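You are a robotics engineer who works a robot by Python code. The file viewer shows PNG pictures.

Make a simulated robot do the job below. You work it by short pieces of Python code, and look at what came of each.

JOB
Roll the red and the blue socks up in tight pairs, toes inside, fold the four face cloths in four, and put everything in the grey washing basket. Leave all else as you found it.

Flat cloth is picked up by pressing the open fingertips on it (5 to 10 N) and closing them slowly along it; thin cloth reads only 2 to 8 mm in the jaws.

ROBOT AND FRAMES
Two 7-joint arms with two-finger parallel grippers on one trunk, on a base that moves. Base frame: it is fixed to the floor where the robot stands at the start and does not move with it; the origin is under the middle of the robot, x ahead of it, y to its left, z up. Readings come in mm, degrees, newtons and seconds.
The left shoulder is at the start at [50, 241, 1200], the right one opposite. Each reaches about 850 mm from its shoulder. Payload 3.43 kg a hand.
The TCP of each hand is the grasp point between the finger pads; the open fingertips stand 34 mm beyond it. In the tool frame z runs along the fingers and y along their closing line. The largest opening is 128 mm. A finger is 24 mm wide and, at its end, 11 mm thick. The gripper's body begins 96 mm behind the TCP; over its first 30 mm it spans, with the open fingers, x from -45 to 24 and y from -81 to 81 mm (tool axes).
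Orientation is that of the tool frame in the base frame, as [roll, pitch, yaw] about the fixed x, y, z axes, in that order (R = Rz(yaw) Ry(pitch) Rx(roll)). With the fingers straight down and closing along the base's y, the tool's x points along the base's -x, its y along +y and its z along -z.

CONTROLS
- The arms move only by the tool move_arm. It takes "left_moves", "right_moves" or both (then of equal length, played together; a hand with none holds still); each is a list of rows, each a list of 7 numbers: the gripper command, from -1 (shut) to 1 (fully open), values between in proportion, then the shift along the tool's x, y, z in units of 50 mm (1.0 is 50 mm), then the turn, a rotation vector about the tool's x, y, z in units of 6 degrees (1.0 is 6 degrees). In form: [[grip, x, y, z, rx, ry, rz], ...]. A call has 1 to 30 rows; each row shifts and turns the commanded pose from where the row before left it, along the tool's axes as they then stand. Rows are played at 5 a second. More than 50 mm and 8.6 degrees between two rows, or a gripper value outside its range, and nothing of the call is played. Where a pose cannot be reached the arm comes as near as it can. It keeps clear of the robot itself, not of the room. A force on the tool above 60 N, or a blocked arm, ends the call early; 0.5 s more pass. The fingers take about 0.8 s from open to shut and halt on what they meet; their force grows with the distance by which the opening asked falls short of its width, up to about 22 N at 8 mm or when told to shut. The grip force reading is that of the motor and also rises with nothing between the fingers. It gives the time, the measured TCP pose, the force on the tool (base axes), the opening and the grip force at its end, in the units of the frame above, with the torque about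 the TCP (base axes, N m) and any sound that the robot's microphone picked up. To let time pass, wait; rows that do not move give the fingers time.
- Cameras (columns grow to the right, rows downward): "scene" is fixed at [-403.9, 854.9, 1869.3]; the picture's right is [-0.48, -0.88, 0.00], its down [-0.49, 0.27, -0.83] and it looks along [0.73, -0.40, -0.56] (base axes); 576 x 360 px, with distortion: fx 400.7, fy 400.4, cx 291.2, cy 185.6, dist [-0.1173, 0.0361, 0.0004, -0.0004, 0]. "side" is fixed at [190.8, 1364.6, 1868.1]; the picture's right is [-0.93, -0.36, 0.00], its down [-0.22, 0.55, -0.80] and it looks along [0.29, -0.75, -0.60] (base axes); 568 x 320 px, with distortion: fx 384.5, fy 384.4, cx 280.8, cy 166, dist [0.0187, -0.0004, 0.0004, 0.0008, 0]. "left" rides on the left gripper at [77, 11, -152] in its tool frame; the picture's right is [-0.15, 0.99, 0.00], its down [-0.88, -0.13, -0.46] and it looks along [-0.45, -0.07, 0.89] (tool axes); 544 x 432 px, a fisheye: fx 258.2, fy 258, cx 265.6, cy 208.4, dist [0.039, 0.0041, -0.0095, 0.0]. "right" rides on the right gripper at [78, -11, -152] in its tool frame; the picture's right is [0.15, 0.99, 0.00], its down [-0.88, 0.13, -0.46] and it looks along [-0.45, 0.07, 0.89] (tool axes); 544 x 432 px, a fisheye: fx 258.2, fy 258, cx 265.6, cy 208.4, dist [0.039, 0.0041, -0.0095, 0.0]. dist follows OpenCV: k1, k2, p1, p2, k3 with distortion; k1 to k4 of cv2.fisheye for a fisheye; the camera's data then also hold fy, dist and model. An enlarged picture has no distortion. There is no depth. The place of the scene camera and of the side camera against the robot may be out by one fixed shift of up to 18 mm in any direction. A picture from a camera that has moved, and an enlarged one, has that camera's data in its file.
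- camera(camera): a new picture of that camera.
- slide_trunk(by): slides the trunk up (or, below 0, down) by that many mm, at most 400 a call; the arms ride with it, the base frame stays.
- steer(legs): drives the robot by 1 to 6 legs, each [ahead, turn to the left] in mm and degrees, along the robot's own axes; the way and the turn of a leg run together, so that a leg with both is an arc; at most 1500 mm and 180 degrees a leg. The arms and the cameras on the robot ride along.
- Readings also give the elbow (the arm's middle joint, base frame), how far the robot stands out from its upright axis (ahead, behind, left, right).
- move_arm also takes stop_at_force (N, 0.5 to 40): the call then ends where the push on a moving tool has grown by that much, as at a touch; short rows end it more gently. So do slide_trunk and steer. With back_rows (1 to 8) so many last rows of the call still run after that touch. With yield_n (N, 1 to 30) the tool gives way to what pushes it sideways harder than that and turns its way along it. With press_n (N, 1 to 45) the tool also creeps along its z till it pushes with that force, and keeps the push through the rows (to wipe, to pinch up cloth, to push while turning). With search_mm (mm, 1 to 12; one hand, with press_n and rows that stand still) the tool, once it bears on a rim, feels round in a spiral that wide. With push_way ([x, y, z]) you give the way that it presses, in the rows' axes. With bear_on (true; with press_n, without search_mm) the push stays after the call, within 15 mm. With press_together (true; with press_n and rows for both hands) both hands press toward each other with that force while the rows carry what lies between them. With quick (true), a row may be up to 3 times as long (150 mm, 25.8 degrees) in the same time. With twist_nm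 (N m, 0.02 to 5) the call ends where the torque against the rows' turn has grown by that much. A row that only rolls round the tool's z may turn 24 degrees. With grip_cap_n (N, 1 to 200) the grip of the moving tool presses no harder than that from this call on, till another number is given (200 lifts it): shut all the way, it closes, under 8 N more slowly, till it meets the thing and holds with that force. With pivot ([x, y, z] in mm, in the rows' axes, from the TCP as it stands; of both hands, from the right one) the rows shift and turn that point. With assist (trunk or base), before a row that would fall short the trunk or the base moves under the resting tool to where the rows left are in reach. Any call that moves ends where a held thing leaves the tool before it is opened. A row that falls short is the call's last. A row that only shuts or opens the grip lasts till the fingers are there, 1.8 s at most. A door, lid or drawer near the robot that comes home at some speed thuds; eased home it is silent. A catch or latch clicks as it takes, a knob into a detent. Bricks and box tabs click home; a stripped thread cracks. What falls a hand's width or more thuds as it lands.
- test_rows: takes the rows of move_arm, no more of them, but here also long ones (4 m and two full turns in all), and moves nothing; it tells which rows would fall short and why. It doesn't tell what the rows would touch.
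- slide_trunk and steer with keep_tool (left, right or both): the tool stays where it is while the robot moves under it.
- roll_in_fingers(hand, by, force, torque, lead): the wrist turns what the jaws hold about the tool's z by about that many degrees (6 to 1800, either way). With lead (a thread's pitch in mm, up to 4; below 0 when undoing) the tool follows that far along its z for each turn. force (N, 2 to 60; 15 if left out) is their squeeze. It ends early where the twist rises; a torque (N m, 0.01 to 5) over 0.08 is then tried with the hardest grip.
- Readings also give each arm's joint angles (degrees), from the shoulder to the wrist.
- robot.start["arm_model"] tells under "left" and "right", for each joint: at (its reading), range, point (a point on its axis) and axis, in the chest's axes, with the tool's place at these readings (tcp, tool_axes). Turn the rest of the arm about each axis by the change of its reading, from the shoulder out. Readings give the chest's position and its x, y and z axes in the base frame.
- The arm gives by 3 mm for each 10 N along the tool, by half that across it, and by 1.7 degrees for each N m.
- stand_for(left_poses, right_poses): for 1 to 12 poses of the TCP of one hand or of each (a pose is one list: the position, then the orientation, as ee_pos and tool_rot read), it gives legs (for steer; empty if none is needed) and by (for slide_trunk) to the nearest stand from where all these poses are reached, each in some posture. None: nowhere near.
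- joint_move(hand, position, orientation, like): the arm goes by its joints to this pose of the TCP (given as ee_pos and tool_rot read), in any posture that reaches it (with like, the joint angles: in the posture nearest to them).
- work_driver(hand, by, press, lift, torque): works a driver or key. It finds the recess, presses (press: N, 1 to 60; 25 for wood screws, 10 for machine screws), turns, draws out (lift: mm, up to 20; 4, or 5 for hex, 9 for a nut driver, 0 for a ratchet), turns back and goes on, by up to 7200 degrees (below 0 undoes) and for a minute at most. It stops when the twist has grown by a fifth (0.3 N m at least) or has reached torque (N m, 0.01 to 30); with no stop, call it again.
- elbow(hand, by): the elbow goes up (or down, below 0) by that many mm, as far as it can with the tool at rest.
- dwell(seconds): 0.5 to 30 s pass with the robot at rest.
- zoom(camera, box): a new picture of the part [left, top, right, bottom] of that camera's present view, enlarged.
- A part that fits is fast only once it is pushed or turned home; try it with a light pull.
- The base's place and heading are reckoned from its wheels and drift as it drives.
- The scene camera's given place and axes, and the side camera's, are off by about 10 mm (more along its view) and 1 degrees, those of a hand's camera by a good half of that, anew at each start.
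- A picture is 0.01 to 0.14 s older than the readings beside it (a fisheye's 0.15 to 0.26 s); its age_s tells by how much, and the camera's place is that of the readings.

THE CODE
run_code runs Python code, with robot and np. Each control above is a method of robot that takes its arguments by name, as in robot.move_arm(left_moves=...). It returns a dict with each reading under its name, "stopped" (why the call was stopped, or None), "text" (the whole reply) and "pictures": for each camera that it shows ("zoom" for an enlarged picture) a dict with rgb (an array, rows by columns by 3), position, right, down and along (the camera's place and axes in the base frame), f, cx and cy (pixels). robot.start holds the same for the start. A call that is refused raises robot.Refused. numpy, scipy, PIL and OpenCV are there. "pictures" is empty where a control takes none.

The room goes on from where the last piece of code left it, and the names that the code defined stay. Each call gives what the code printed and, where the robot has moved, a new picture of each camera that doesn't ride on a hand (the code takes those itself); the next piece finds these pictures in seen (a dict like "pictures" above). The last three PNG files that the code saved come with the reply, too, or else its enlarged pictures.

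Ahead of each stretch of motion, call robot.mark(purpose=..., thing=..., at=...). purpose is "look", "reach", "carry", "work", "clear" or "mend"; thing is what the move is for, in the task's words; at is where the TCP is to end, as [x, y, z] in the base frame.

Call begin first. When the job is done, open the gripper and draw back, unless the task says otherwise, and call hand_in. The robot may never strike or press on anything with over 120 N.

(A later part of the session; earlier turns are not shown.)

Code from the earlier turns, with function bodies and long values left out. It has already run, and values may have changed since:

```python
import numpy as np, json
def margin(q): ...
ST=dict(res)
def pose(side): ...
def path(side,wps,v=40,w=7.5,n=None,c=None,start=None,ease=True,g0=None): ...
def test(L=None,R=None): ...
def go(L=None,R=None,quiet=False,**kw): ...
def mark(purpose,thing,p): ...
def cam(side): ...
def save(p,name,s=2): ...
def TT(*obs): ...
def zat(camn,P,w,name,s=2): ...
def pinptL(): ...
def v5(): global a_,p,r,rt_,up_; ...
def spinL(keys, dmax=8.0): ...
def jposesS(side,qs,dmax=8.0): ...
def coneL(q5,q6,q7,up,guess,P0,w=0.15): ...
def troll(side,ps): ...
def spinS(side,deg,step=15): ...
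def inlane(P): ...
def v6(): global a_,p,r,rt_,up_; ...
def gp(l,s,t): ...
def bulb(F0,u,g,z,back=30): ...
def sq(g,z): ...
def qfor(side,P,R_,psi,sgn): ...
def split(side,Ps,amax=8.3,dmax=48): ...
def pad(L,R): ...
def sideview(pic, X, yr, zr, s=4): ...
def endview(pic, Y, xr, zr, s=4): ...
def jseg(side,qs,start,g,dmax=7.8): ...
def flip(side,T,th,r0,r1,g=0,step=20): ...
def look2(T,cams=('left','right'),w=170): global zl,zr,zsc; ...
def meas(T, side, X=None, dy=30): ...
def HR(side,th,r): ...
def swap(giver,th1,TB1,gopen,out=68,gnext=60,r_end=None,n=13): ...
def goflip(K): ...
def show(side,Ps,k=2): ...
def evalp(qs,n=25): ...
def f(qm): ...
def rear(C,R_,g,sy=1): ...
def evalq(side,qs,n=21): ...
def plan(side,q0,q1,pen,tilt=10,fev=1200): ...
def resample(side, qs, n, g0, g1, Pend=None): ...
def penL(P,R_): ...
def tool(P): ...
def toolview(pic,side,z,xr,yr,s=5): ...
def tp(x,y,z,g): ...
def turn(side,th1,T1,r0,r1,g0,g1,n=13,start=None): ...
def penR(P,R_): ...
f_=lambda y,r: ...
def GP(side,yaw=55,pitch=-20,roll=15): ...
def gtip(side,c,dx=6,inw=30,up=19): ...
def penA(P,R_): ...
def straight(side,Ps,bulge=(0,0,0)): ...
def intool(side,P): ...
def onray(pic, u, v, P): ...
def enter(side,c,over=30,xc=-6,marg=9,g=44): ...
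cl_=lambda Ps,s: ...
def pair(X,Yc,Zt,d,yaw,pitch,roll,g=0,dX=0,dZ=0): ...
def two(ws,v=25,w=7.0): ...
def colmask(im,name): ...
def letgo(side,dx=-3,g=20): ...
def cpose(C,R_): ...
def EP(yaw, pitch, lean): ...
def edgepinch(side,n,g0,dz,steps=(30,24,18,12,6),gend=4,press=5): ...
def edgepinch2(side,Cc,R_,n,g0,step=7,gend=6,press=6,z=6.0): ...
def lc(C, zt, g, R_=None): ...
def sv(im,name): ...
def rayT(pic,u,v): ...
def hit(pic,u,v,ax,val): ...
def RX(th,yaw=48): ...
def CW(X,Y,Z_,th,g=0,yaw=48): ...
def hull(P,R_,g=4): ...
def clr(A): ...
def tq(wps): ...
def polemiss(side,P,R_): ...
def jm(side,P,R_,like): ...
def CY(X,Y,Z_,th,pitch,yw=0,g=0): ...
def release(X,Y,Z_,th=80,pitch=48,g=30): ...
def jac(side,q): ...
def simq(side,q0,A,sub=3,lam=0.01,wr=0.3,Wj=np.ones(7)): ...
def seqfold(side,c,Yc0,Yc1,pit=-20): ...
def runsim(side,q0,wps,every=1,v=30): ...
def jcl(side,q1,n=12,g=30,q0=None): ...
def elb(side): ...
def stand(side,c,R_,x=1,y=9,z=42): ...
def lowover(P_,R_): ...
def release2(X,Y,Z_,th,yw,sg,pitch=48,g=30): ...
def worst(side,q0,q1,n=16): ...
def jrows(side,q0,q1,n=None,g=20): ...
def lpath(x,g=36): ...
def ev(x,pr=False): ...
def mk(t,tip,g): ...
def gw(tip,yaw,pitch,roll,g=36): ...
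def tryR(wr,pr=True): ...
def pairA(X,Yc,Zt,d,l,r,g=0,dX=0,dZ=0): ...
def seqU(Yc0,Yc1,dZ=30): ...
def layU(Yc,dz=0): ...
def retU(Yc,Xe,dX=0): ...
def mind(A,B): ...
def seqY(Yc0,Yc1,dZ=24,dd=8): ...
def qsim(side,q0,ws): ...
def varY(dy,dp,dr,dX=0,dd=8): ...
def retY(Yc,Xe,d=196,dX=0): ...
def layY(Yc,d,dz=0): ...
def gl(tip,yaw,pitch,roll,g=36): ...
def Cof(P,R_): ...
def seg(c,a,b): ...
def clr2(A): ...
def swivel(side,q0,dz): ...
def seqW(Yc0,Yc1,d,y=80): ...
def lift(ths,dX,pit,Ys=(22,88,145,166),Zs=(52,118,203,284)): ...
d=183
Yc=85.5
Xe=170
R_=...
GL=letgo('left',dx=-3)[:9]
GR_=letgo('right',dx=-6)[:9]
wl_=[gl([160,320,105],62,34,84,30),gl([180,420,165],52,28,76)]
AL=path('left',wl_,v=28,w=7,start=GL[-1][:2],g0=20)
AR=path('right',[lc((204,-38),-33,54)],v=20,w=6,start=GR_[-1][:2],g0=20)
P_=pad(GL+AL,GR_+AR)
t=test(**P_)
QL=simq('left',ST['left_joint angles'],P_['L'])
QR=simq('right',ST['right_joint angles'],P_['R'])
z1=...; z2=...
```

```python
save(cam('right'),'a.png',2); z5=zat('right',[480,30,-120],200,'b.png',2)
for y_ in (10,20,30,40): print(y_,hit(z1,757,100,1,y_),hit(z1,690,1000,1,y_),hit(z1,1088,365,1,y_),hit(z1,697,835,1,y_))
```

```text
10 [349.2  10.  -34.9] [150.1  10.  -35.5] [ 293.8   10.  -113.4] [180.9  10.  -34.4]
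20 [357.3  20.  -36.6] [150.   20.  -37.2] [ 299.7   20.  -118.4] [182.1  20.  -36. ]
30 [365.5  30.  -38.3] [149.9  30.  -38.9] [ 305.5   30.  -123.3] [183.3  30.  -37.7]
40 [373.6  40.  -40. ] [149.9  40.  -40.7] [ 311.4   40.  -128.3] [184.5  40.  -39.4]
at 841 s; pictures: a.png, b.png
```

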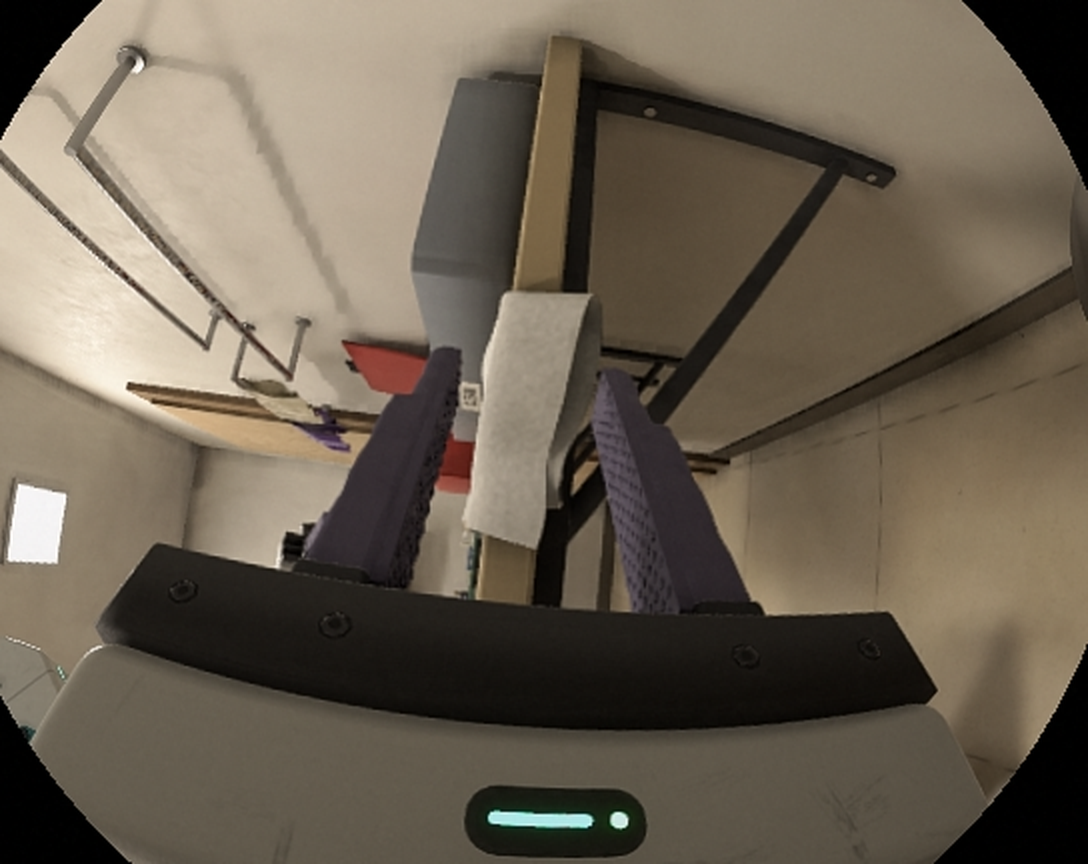

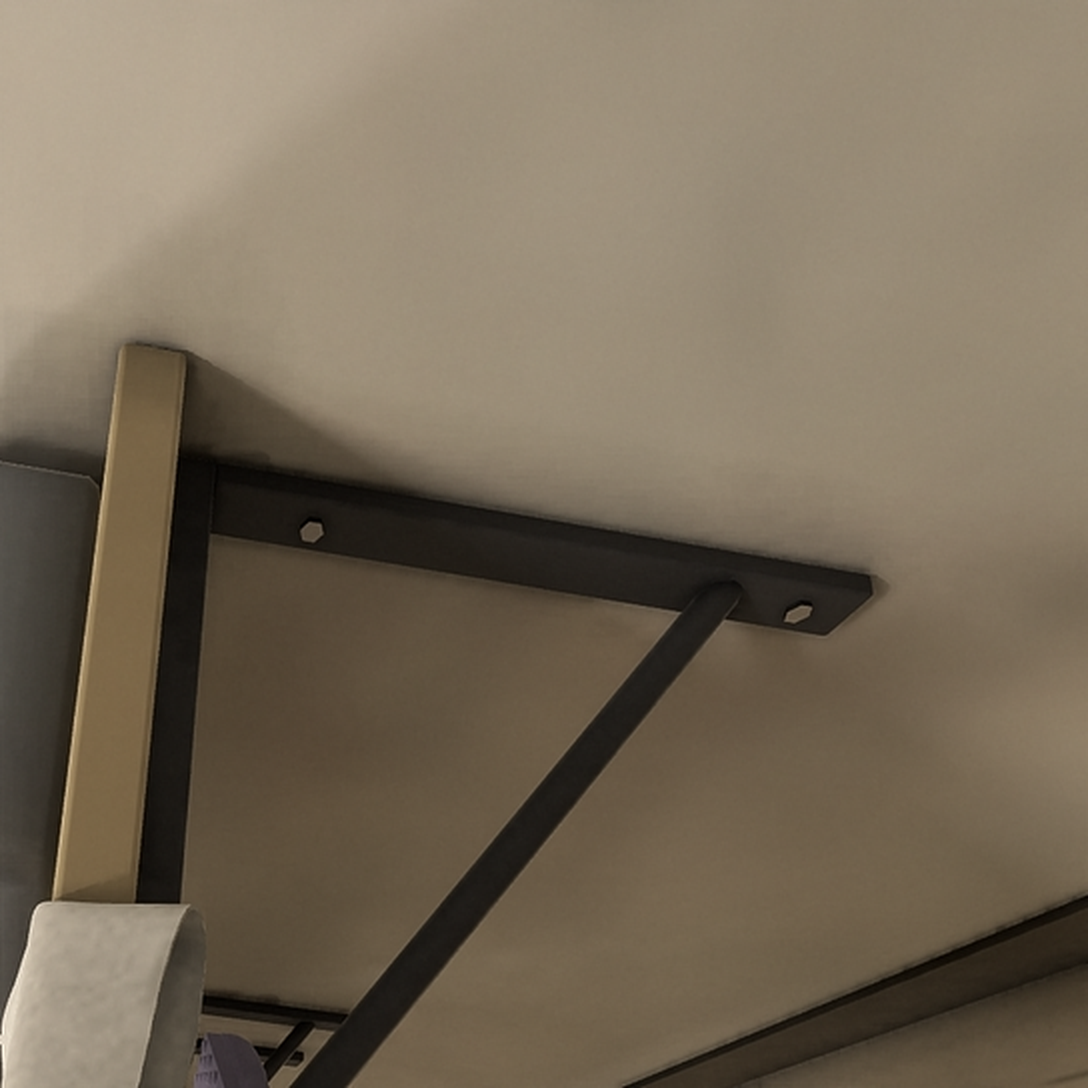

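```python
Xm=216
A=path('right',[lc((Xm-9,-22),-43,66),lc((Xm-3,-2),-45,69),lc((Xm,15),-43,67)],v=13); t=test(R=A)
if 'every row' in t:
    mark('reach','white face cloth',A[-1][0]); r=go(R=A)
    z6=zat('right',[215,-15,-22],170,'a.png',2)
```

```text
test 6 rows: every row is in reach
L p [160.2 442.8 181.4] z [ 0.54 -0.69 -0.47] x [0.83 0.51 0.22] F [-4.2  0.8  2.5] gap 36.0 gf 0.0 q [  45.   68.  -57.  127. -112.   30.   80.]
R p [201.6 -17.7  -9.6] z [0.67 0.74 0.  ] x [ 0.74 -0.67  0.  ] F [ 5.  -2.9 -1.8] gap 66.0 gf 0.0 q [ 15.  50. -42.  56.  -2.  62. -43.]
t 842.3 stopped None chestz 1131.1 {}
at 842 s; pictures: scene, side, a.png
```

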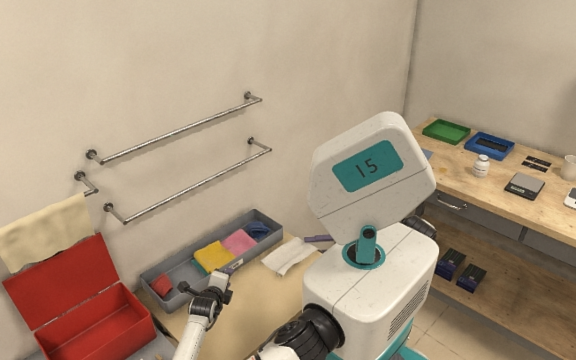

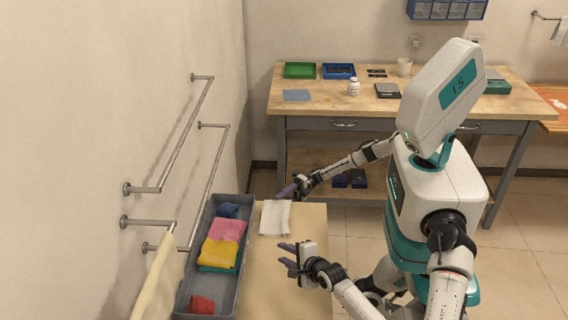

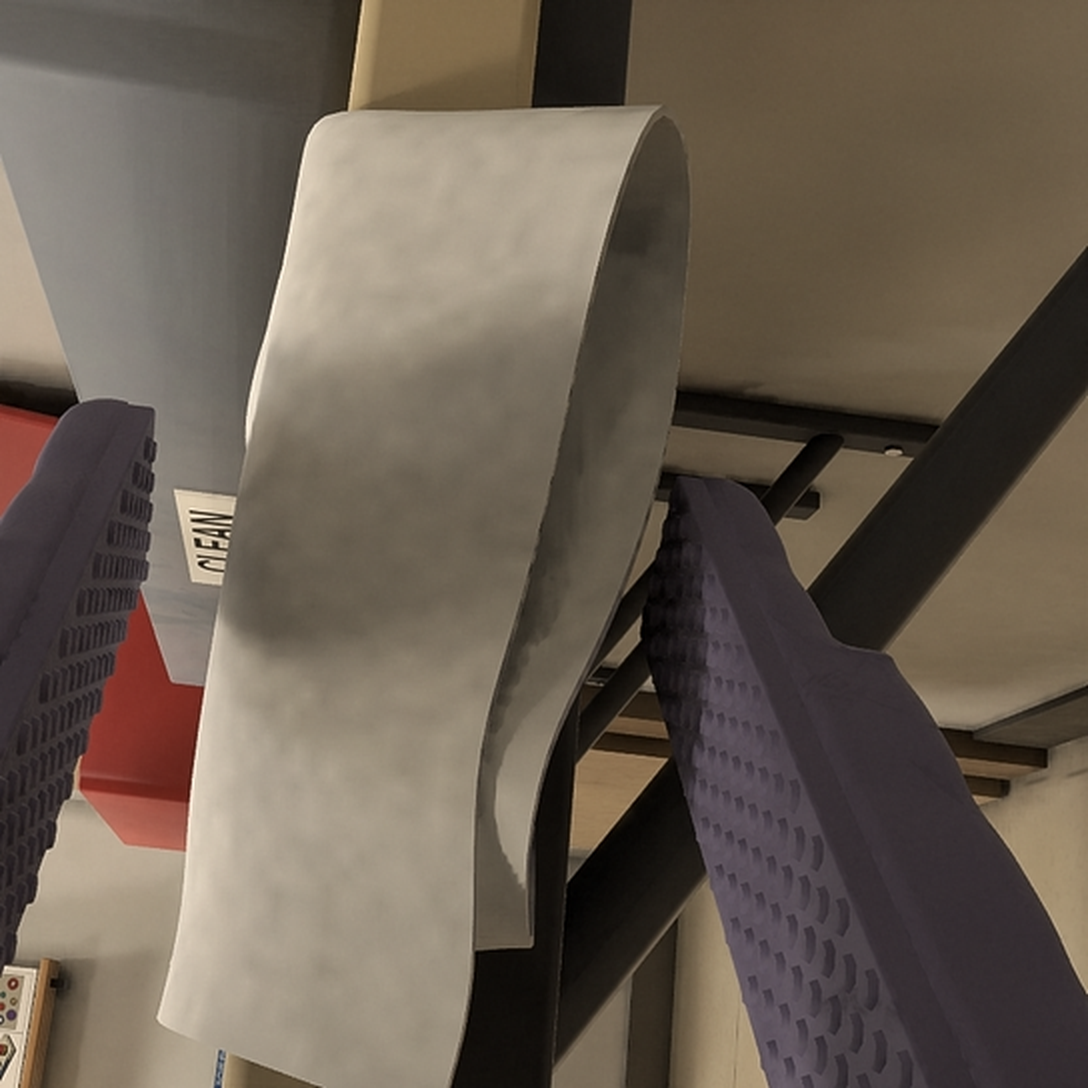

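```python
print(TT((z6,660,106),(z1,750,338)),TT((z6,532,947),(z1,668,866)))
e1=[(773,420),(765,520),(745,610),(700,715),(672,780)]; e2=[(690,200),(680,380),(655,505),(615,615),(570,705),(540,810)]
for y_ in (0,-8,-16,-24):
    a=np.array([hit(z1,*uv,1,y_) for uv in e1]); b=np.array([hit(z6,*uv,1,y_) for uv in e2]); xs=[205,215,225,240]
    print(y_,np.interp(xs,a[::-1,0],a[::-1,2]).round(1),np.interp(xs,b[::-1,0],b[::-1,2]).round(1))
```

```text
(array([269.7, -23.8, -31.5]), [0.1, 0.1]) (array([171.5, -20.8, -24.7]), [0.0, 0.0])
0 [-32.3 -35.6 -38.8 -40.9] [-31.9 -35.6 -38.4 -41. ]
-8 [-31.6 -34.9 -37.6 -39.7] [-31.1 -34.7 -37.4 -39.5]
-16 [-30.9 -34.2 -36.4 -38.1] [-30.3 -33.6 -36.1 -37.8]
-24 [-30.1 -33.4 -35.2 -36.6] [-29.5 -32.5 -34.5 -35.8]
at 842 s; pictures: none, as the robot has not moved
```

```python
w_=[lc((Xm,11),-36,60),lc((Xm,2),-29,53),lc((Xm,-5),-21,46),lc((Xm,-13),-8,34),lc((Xm,-18),6,22)]
A=path('right',w_,v=10); t=test(R=A)
print([(Cof(a[0],a[1])[1].round(1),(a[0][2]-a[2]/2).round(1)) for a in A])
if 'every row' in t:
    mark('reach','white face cloth',A[-1][0]); r=go(R=A)
    z1=zat('right',[216,-25,5],190,'a.png',2); zs=zat('side',[216,10,10],70,'b.png',2)
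```

```text
test 6 rows: every row is in reach
[(np.float64(12.2), np.float64(-37.6)), (np.float64(4.2), np.float64(-30.8)), (np.float64(-3.5), np.float64(-22.9)), (np.float64(-10.4), np.float64(-12.8)), (np.float64(-15.9), np.float64(-0.7)), (np.float64(-18.0), np.float64(6.0))]
L p [160.2 442.8 181.4] z [ 0.54 -0.69 -0.47] x [0.83 0.51 0.22] F [-4.2  0.7  2.6] gap 36.0 gf 0.0 q [  45.   68.  -57.  127. -112.   30.   80.]
R p [202.5 -51.5  17.1] z [ 0.66  0.75 -0.  ] x [ 0.75 -0.66  0.  ] F [ 4.1 -2.5 -6.2] gap 22.4 gf 0.0 q [ 16.  54. -41.  55.  -2.  64. -39.]
t 843.8 stopped None chestz 1131.1 {}
at 844 s; pictures: scene, side, a.png, b.png
```

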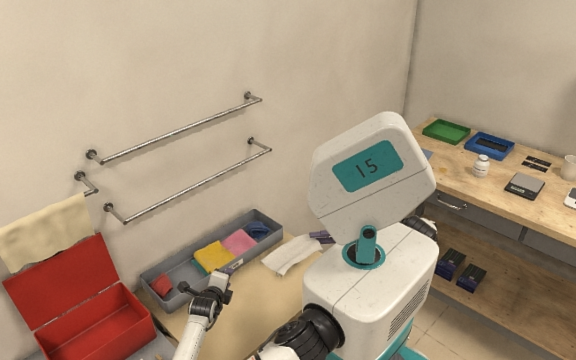

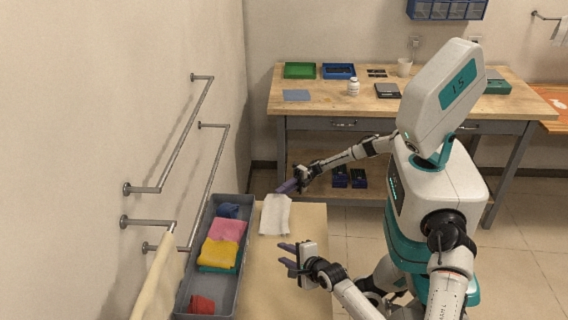

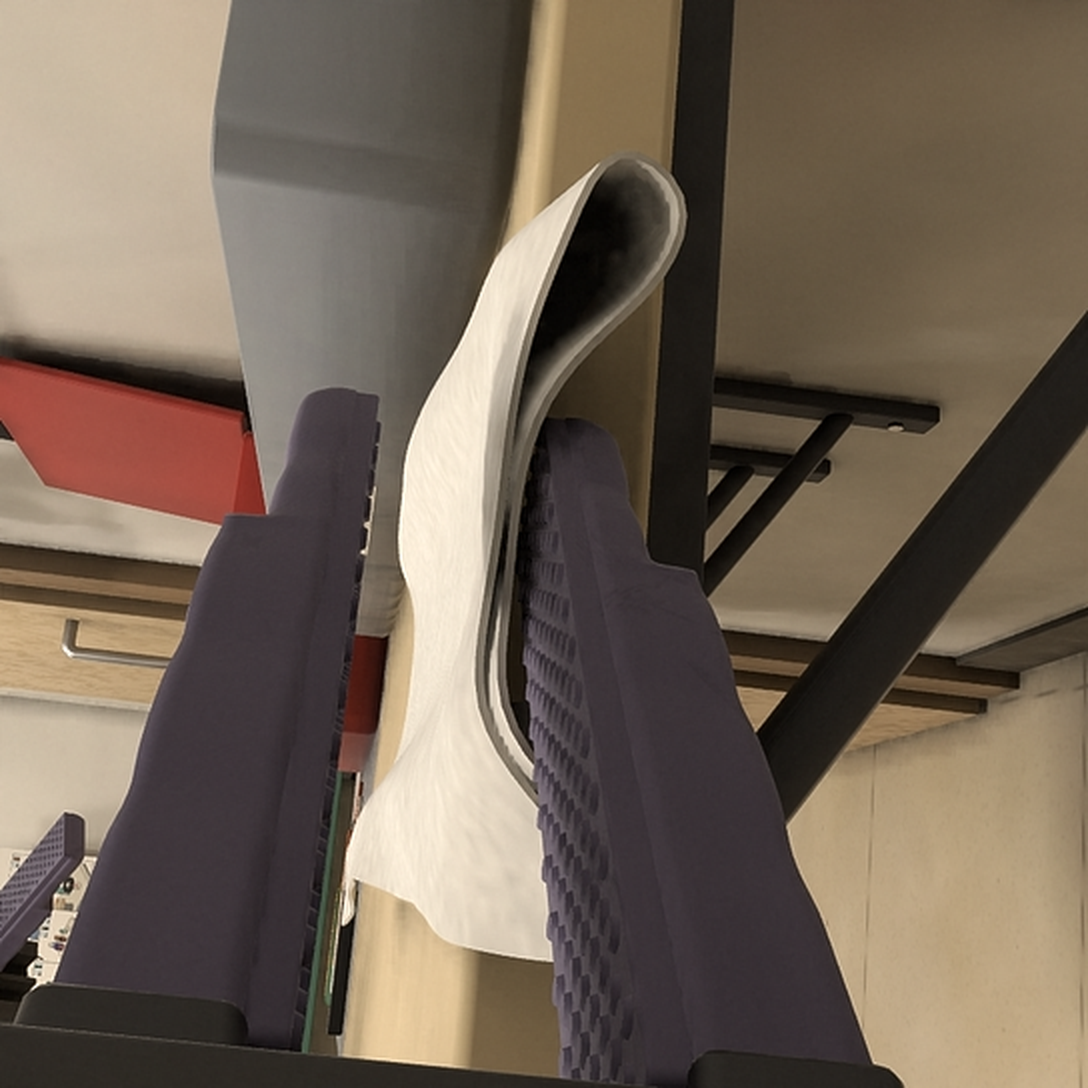

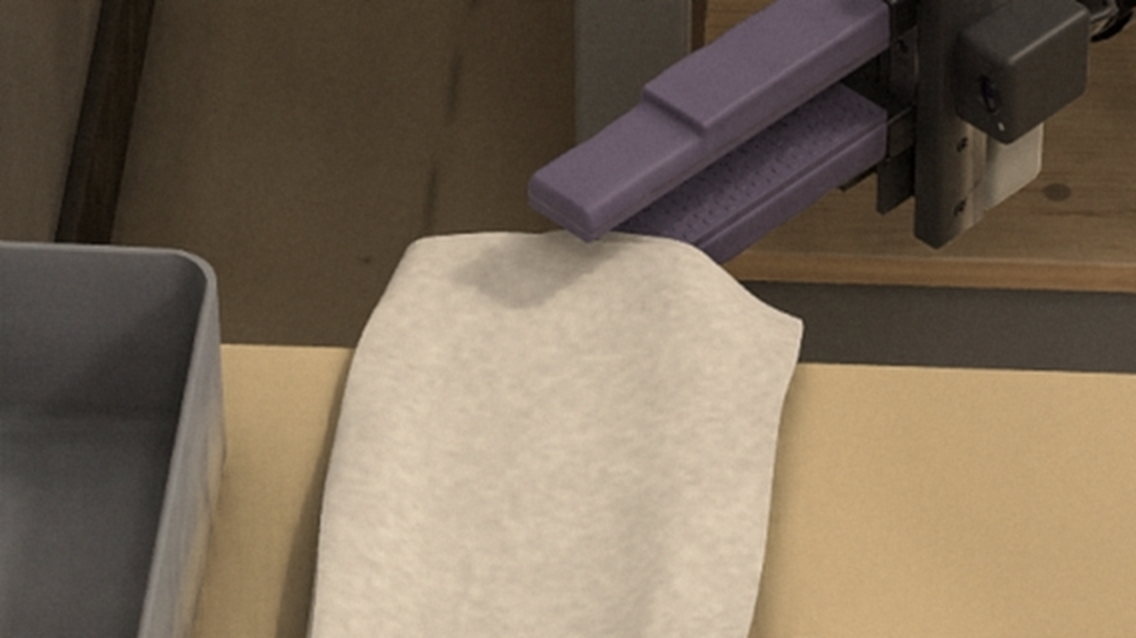

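```python
p,r_=pose('right')
A0=[(p+[0,0,-2],r_,12),(p+[0,0,-3],r_,0),(p+[0,0,-3],r_,0),(p+[0,0,-3],r_,0)]
LW=[CW(X,Y,Z_,th,0,pi) for X,Y,Z_,th,pi in zip((218,221,224,228),(18,84,142,168),(52,118,203,290),(22,50,78,90),(48,48,48,47))]
A=path('right',LW,v=24,start=A0[-1][:2],g0=0); Q=simq('right',ST['right_joint angles'],A0+A); print(len(A),Q[:,1].max(),min(map(margin,Q)),Q[-1].round()); t=test(R=A0+A)
if 'every row' in t and Q[:,1].max()<85 and min(map(margin,Q))>8:
    mark('reach','white face cloth',A0[-1][0]); r=go(R=A0)
    if ST['right_finger_gap']>1.5:
        A=path('right',LW,v=24)
        mark('carry','white face cloth',A[-1][0]); r=go(R=A)
        zc=zat('scene',[228,170,180],150,'a.png',2); z2=zat('left',[228,170,170],240,'b.png',2); zs=zat('side',[228,170,180],130,'c.png',2)
```

```text
18 80.95526216600965 17.461014500097946 [  99.   42.  -76.  119. -117.   93.   73.]
test 22 rows: every row is in reach
L p [160.2 442.8 181.4] z [ 0.54 -0.69 -0.47] x [0.83 0.51 0.22] F [-4.1  0.7  2.5] gap 36.0 gf 0.0 q [  45.   68.  -57.  127. -112.   30.   80.]
R p [202.4 -51.6  14.2] z [ 0.66  0.75 -0.  ] x [ 0.75 -0.66  0.  ] F [ 3.6 -1.9 -4.2] gap 2.7 gf 21.9 q [ 16.  54. -41.  54.  -2.  65. -39.]
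t 844.7 stopped None chestz 1131.1 {}
L p [160.8 443.2 181. ] z [ 0.54 -0.69 -0.47] x [0.83 0.51 0.22] F [-4.9  1.   2.6] gap 36.0 gf 0.0 q [  47.   68.  -59.  127. -112.   29.   80.]
R p [214.5 168.2 323.2] z [ 0.68  0.   -0.73] x [ 0.73 -0.    0.68] F [ 3.2 -0.4 -1. ] gap 2.7 gf 22.0 q [ 101.   42.  -79.  118. -116.   92.   74.]
t 849.0 stopped None chestz 1130.9 {}
at 850 s; pictures: scene, side, a.png, b.png, c.png
```

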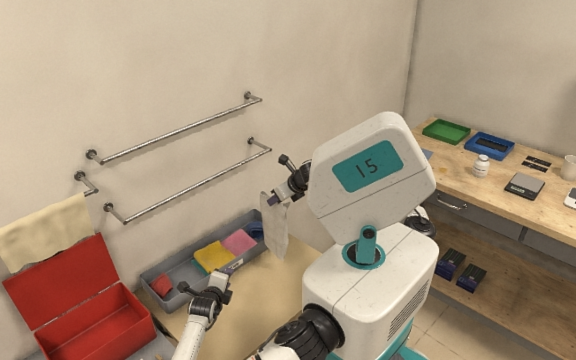

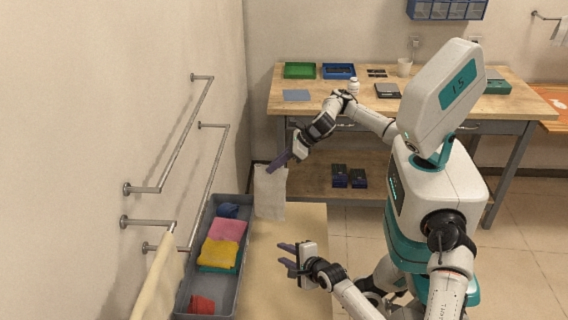

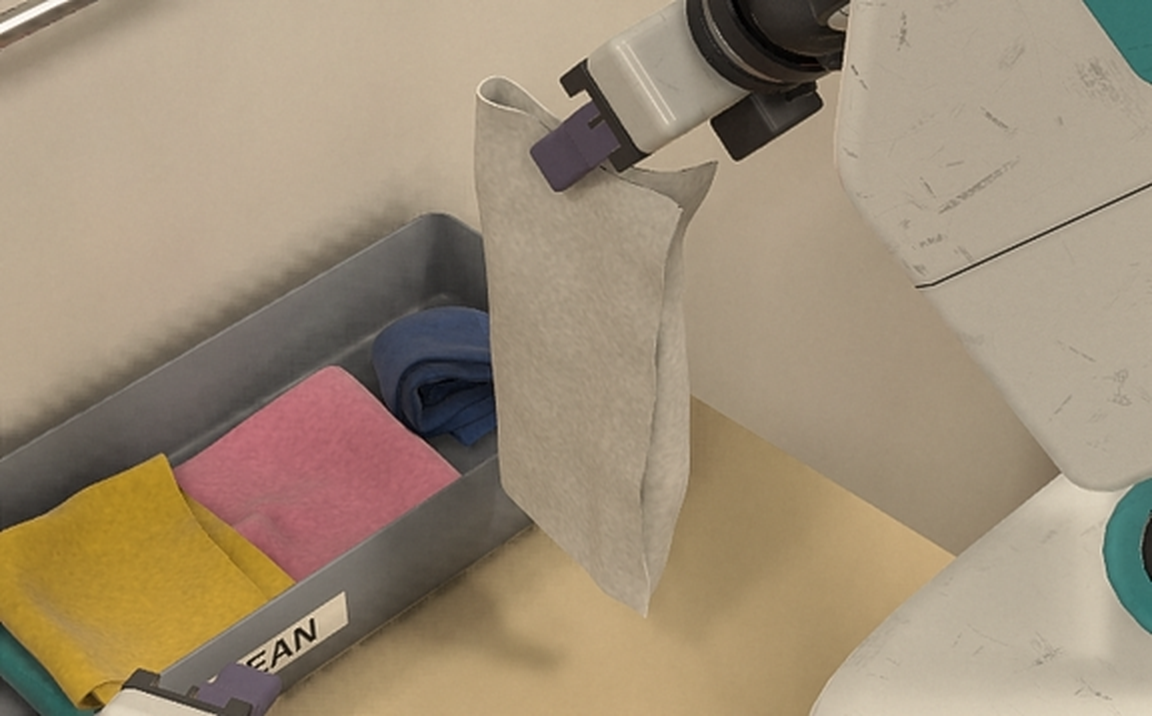

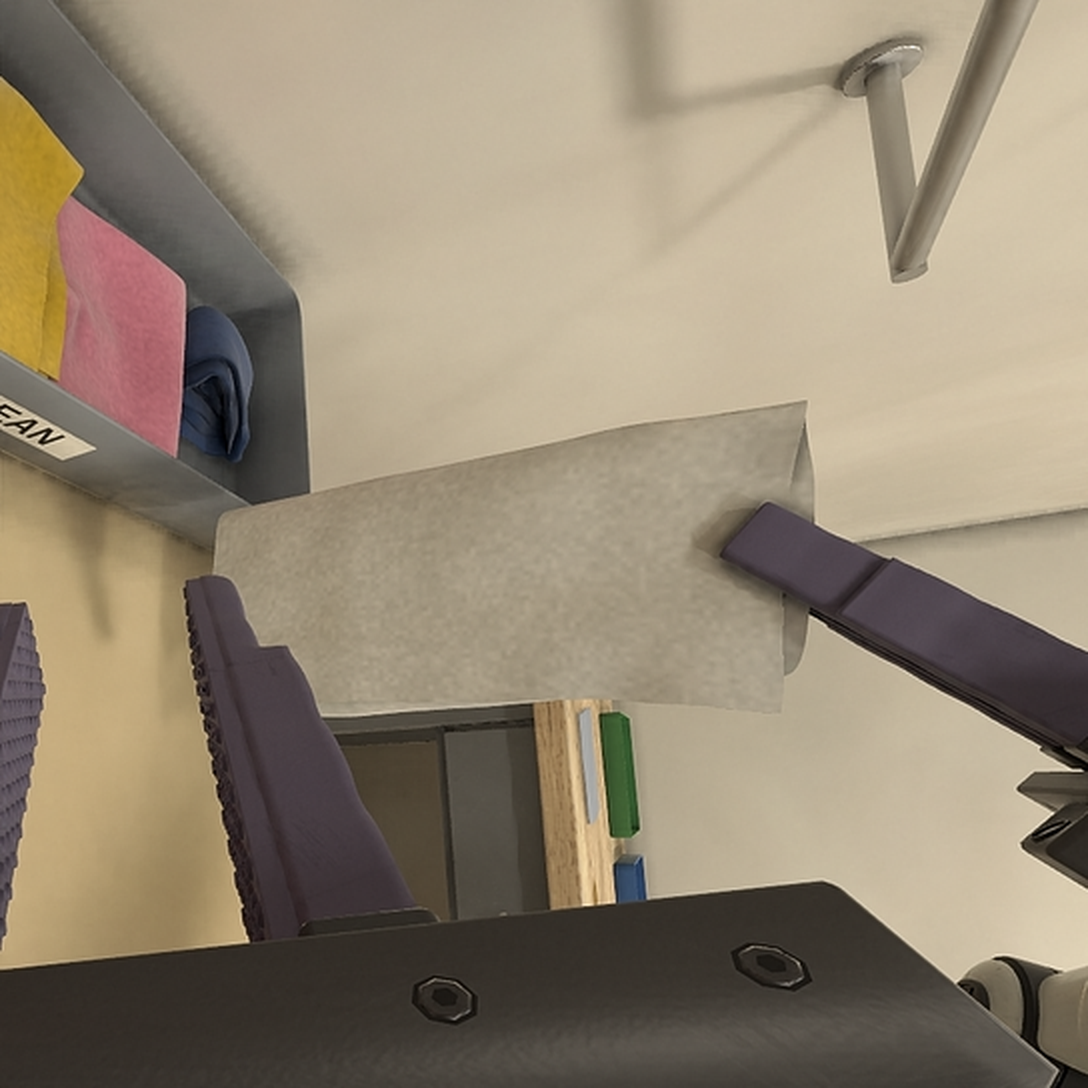

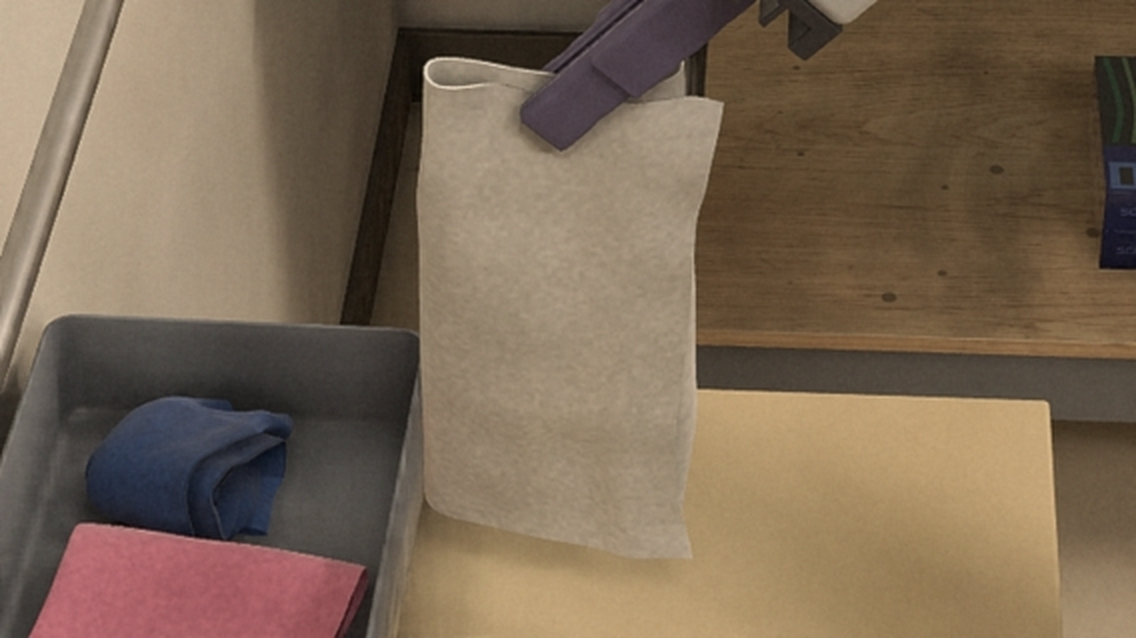

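```python
print(TT((zc,717,162),(zs,683,63)),TT((zc,682,207),(zs,722,103)),TT((zc,648,615),(zs,692,558)),TT((zc,505,495),(zs,427,503)),'C',TT((zc,558,192),(zs,562,151)))
z3=zat('scene',[170,155,170],100,'a.png',2); z4=zat('right',[170,155,150],140,'b.png',2); z5=zat('scene',[175,160,90],40,'c.png',2)
```

```text
(array([184.5, 119.3, 287.7]), [2.7, 2.7]) (array([166. , 160.3, 296.8]), [0.8, 0.8]) (array([175.7, 182. ,  55.5]), [0.3, 0.3]) (array([294.7, 164.3,  56.2]), [7.0, 7.0]) C (array([230.2, 176.3, 281.3]), [0.7, 0.7])
at 852 s; pictures: a.png, b.png, c.png
```

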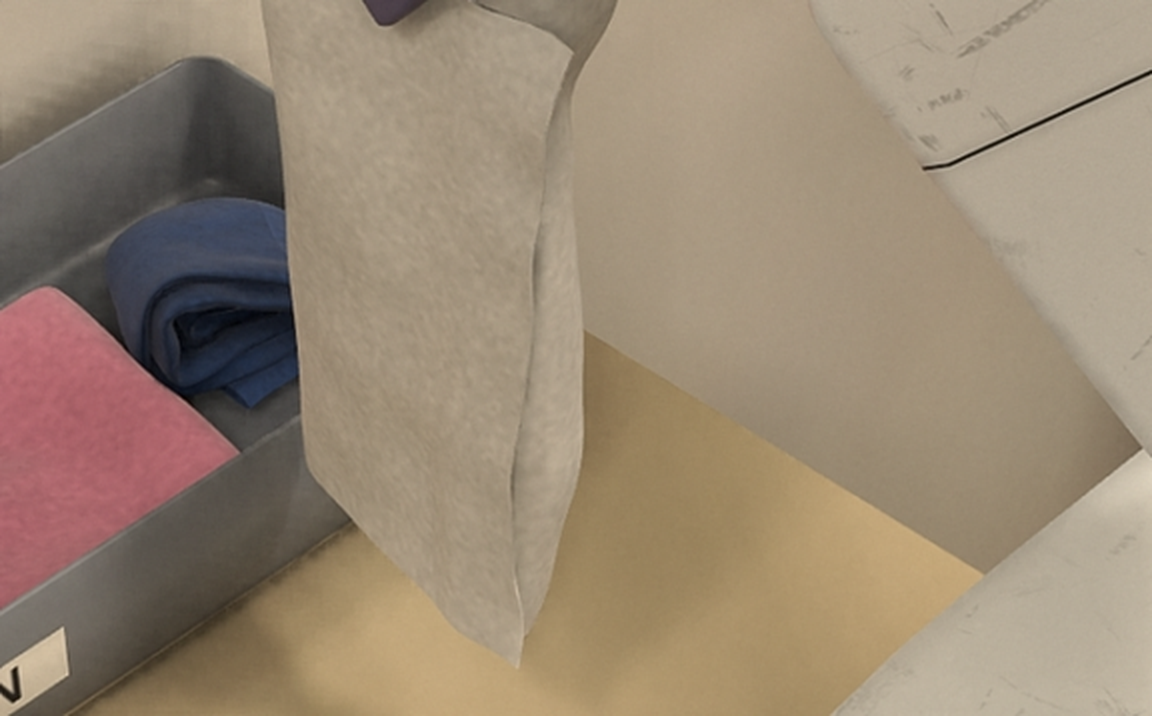

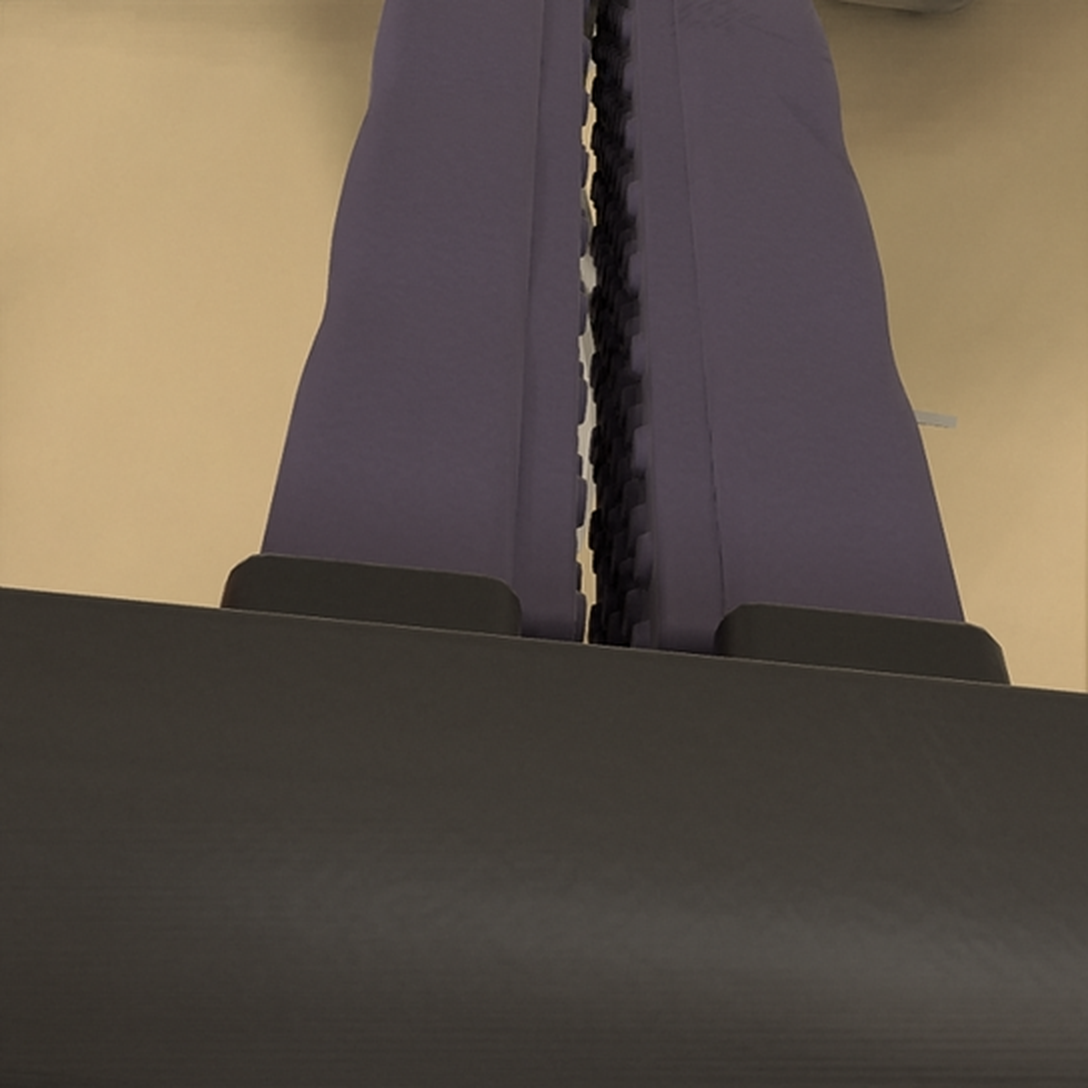

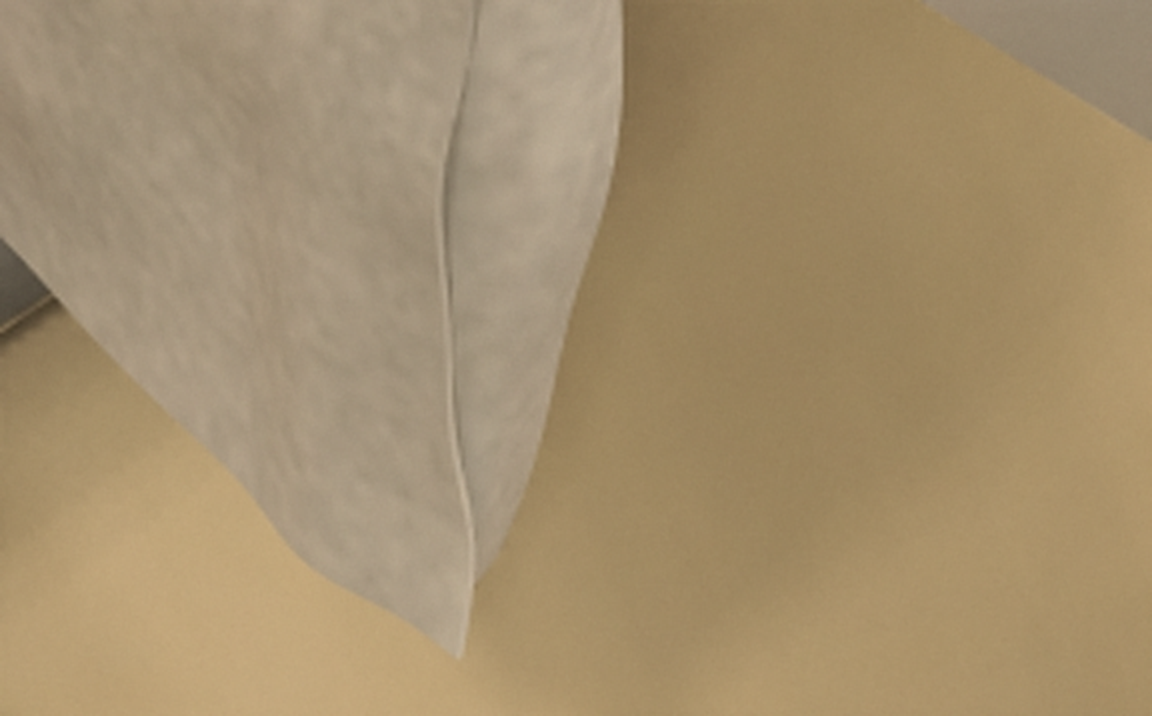

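```python
tailW=[CW(275,162,312,90,0,45),CW(355,149,315,90,0,43),CW(395,142,300,90,0,45),CW(403,140,274,90,0,47)]
A=path('right',tailW,v=20); Q=simq('right',ST['right_joint angles'],A); print(len(A),clr2(A),Q[-1].round(),min(map(margin,Q))); t=test(R=A)
if 'every row' in t and min(clr2(A))>15:
    mark('carry','white face cloth',A[-1][0]); r=go(R=A)
    zs=zat('side',[403,150,110],110,'a.png',2); zc=zat('scene',[403,150,90],110,'b.png',2); z2=zat('left',[403,150,80],130,'c.png',2)
```

```text
12 [149, 130, 112, 96, 81, 66, 53, 42, 32, 28, 32, 37] [  97.   31.  -82.   77. -119.   74.   49.] 23.800887395838004
test 12 rows: every row is in reach
L p [160.7 443.4 181. ] z [ 0.54 -0.69 -0.47] x [0.83 0.51 0.22] F [-4.5  1.2  2.7] gap 36.0 gf 0.2 q [  47.   68.  -59.  127. -112.   29.   80.]
R p [388.2 139.6 306.3] z [ 0.68 -0.01 -0.73] x [0.73 0.   0.68] F [ 1.3 -0.5  0.1] gap 2.7 gf 21.8 q [  96.   30.  -80.   78. -120.   74.   49.]
t 855.3 stopped None chestz 1130.9 {}
at 855 s; pictures: scene, side, a.png, b.png, c.png
```

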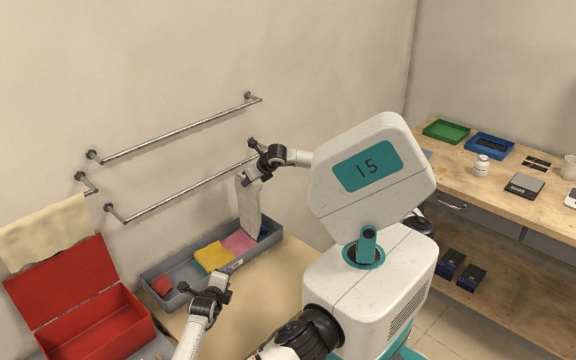

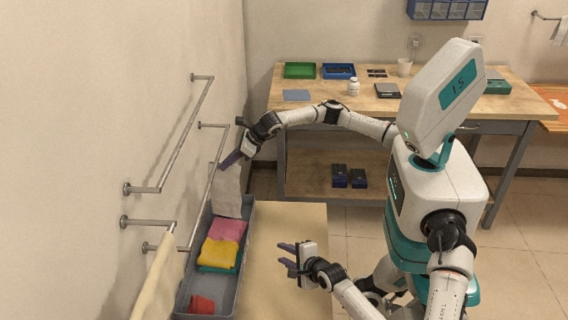

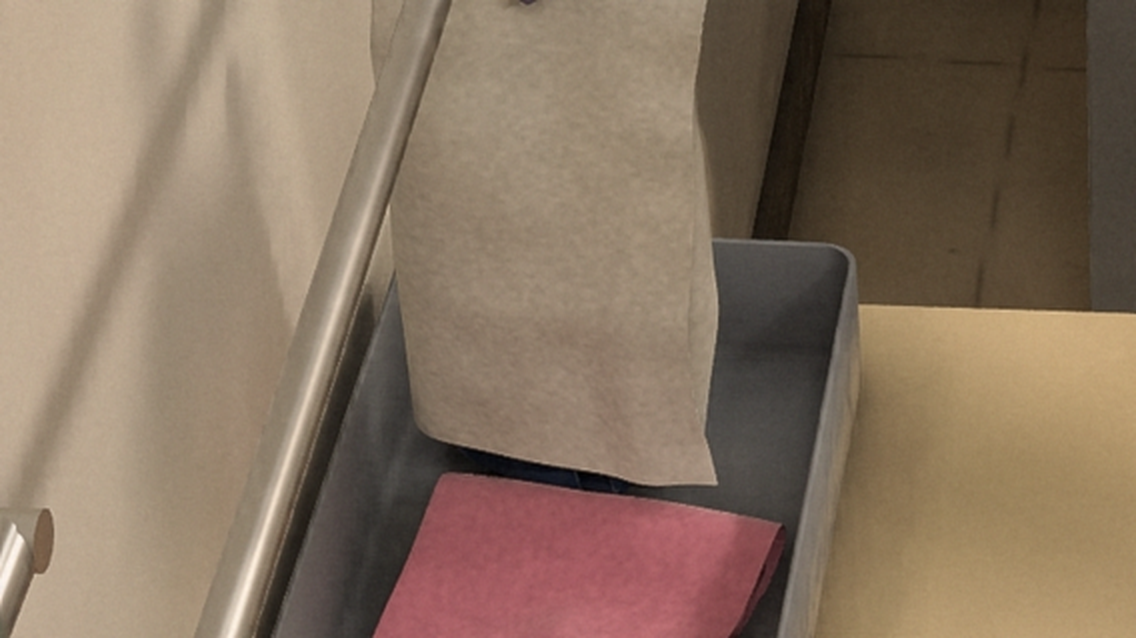

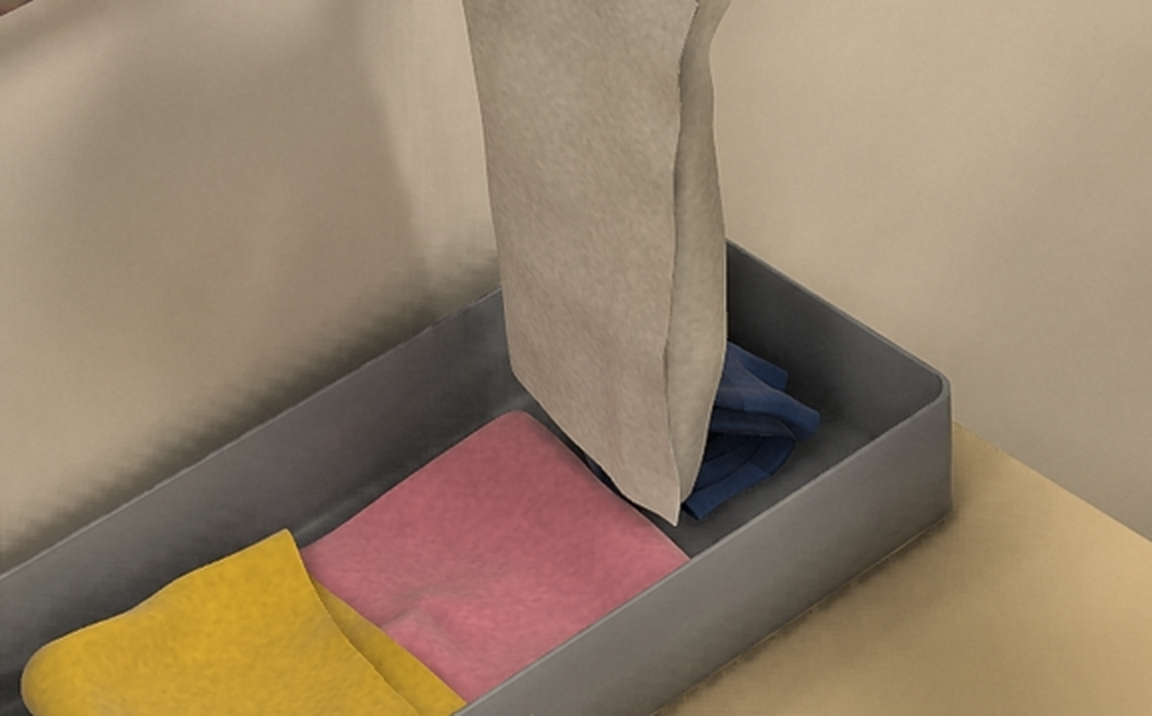

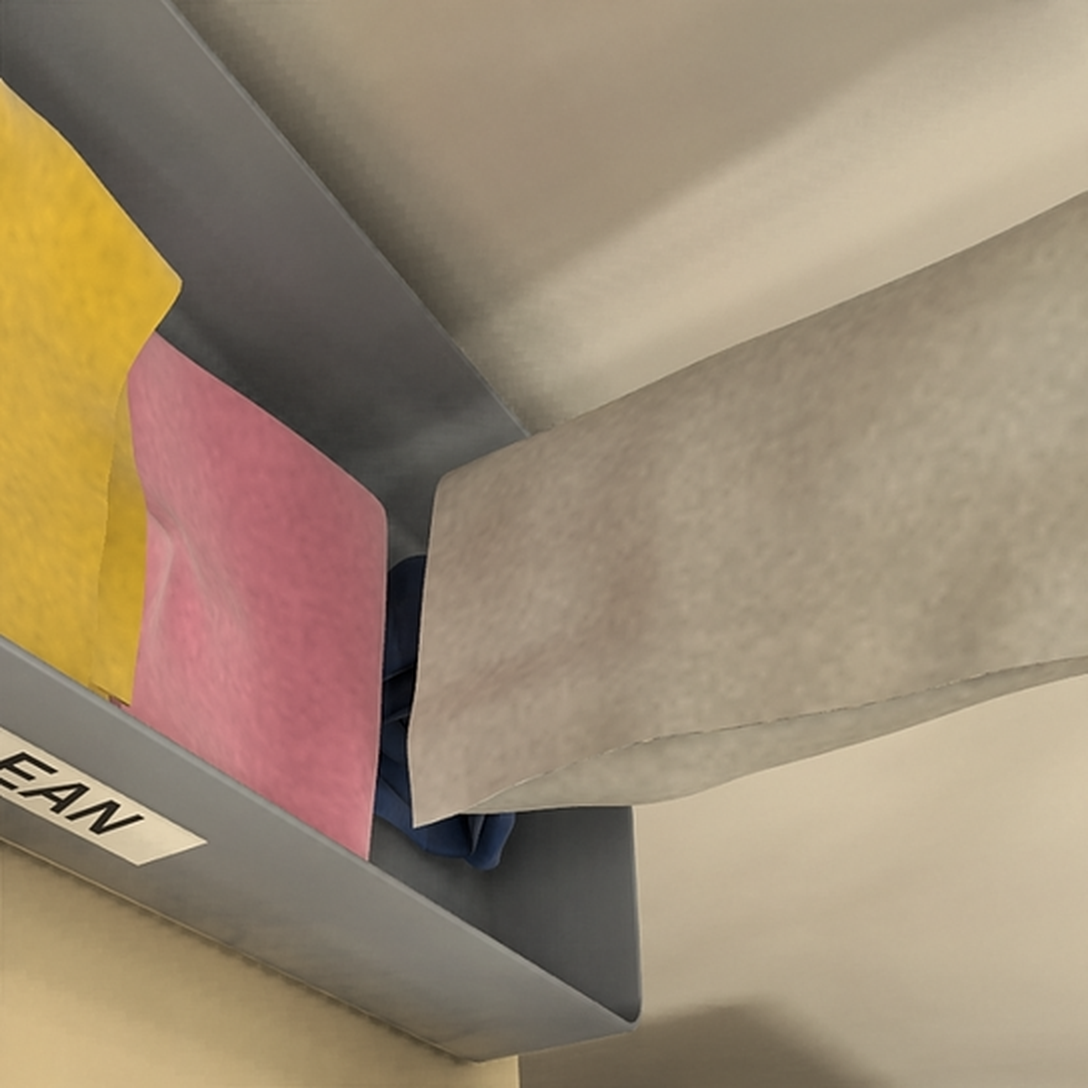

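```python
print('near',TT((zs,717,486),(zc,677,527)),TT((z2,414,827),(zc,677,527)))
print('far',TT((zs,425,435),(zc,514,372)),TT((z2,440,478),(zc,514,372)))
print('pink',TT((zs,444,474),(zc,520,411)),TT((z2,384,508),(zc,520,411)))
print('yellow tip',TT((z2,182,283),(zc,289,529)))
for uv,x_ in (((414,827),347),((408,740),372),((420,620),420),((440,478),468)): print(hit(z2,*uv,0,x_))
z3=zat('right',[400,140,60],150,'a.png',2)
```

```text
near (array([352.8, 153.1,  32.5]), [0.9, 0.9]) (array([342.5, 163.9,  52.2]), [4.6, 4.6])
far (array([470.7, 136.3,  35.6]), [0.0, 0.0]) (array([450.4, 155.4,  62.7]), [4.9, 4.9])
pink (array([464.1, 140.8,  20.1]), [0.9, 0.9]) (array([448.7, 155.5,  43.3]), [4.7, 4.7])
yellow tip (array([447.4, 269.8,  53.6]), [2.1, 2.1])
[347.  162.2  54.1]
[372.  165.5  55.2]
[420.  145.3  50.5]
[468.  138.1  56.1]
at 855 s; pictures: a.png
```

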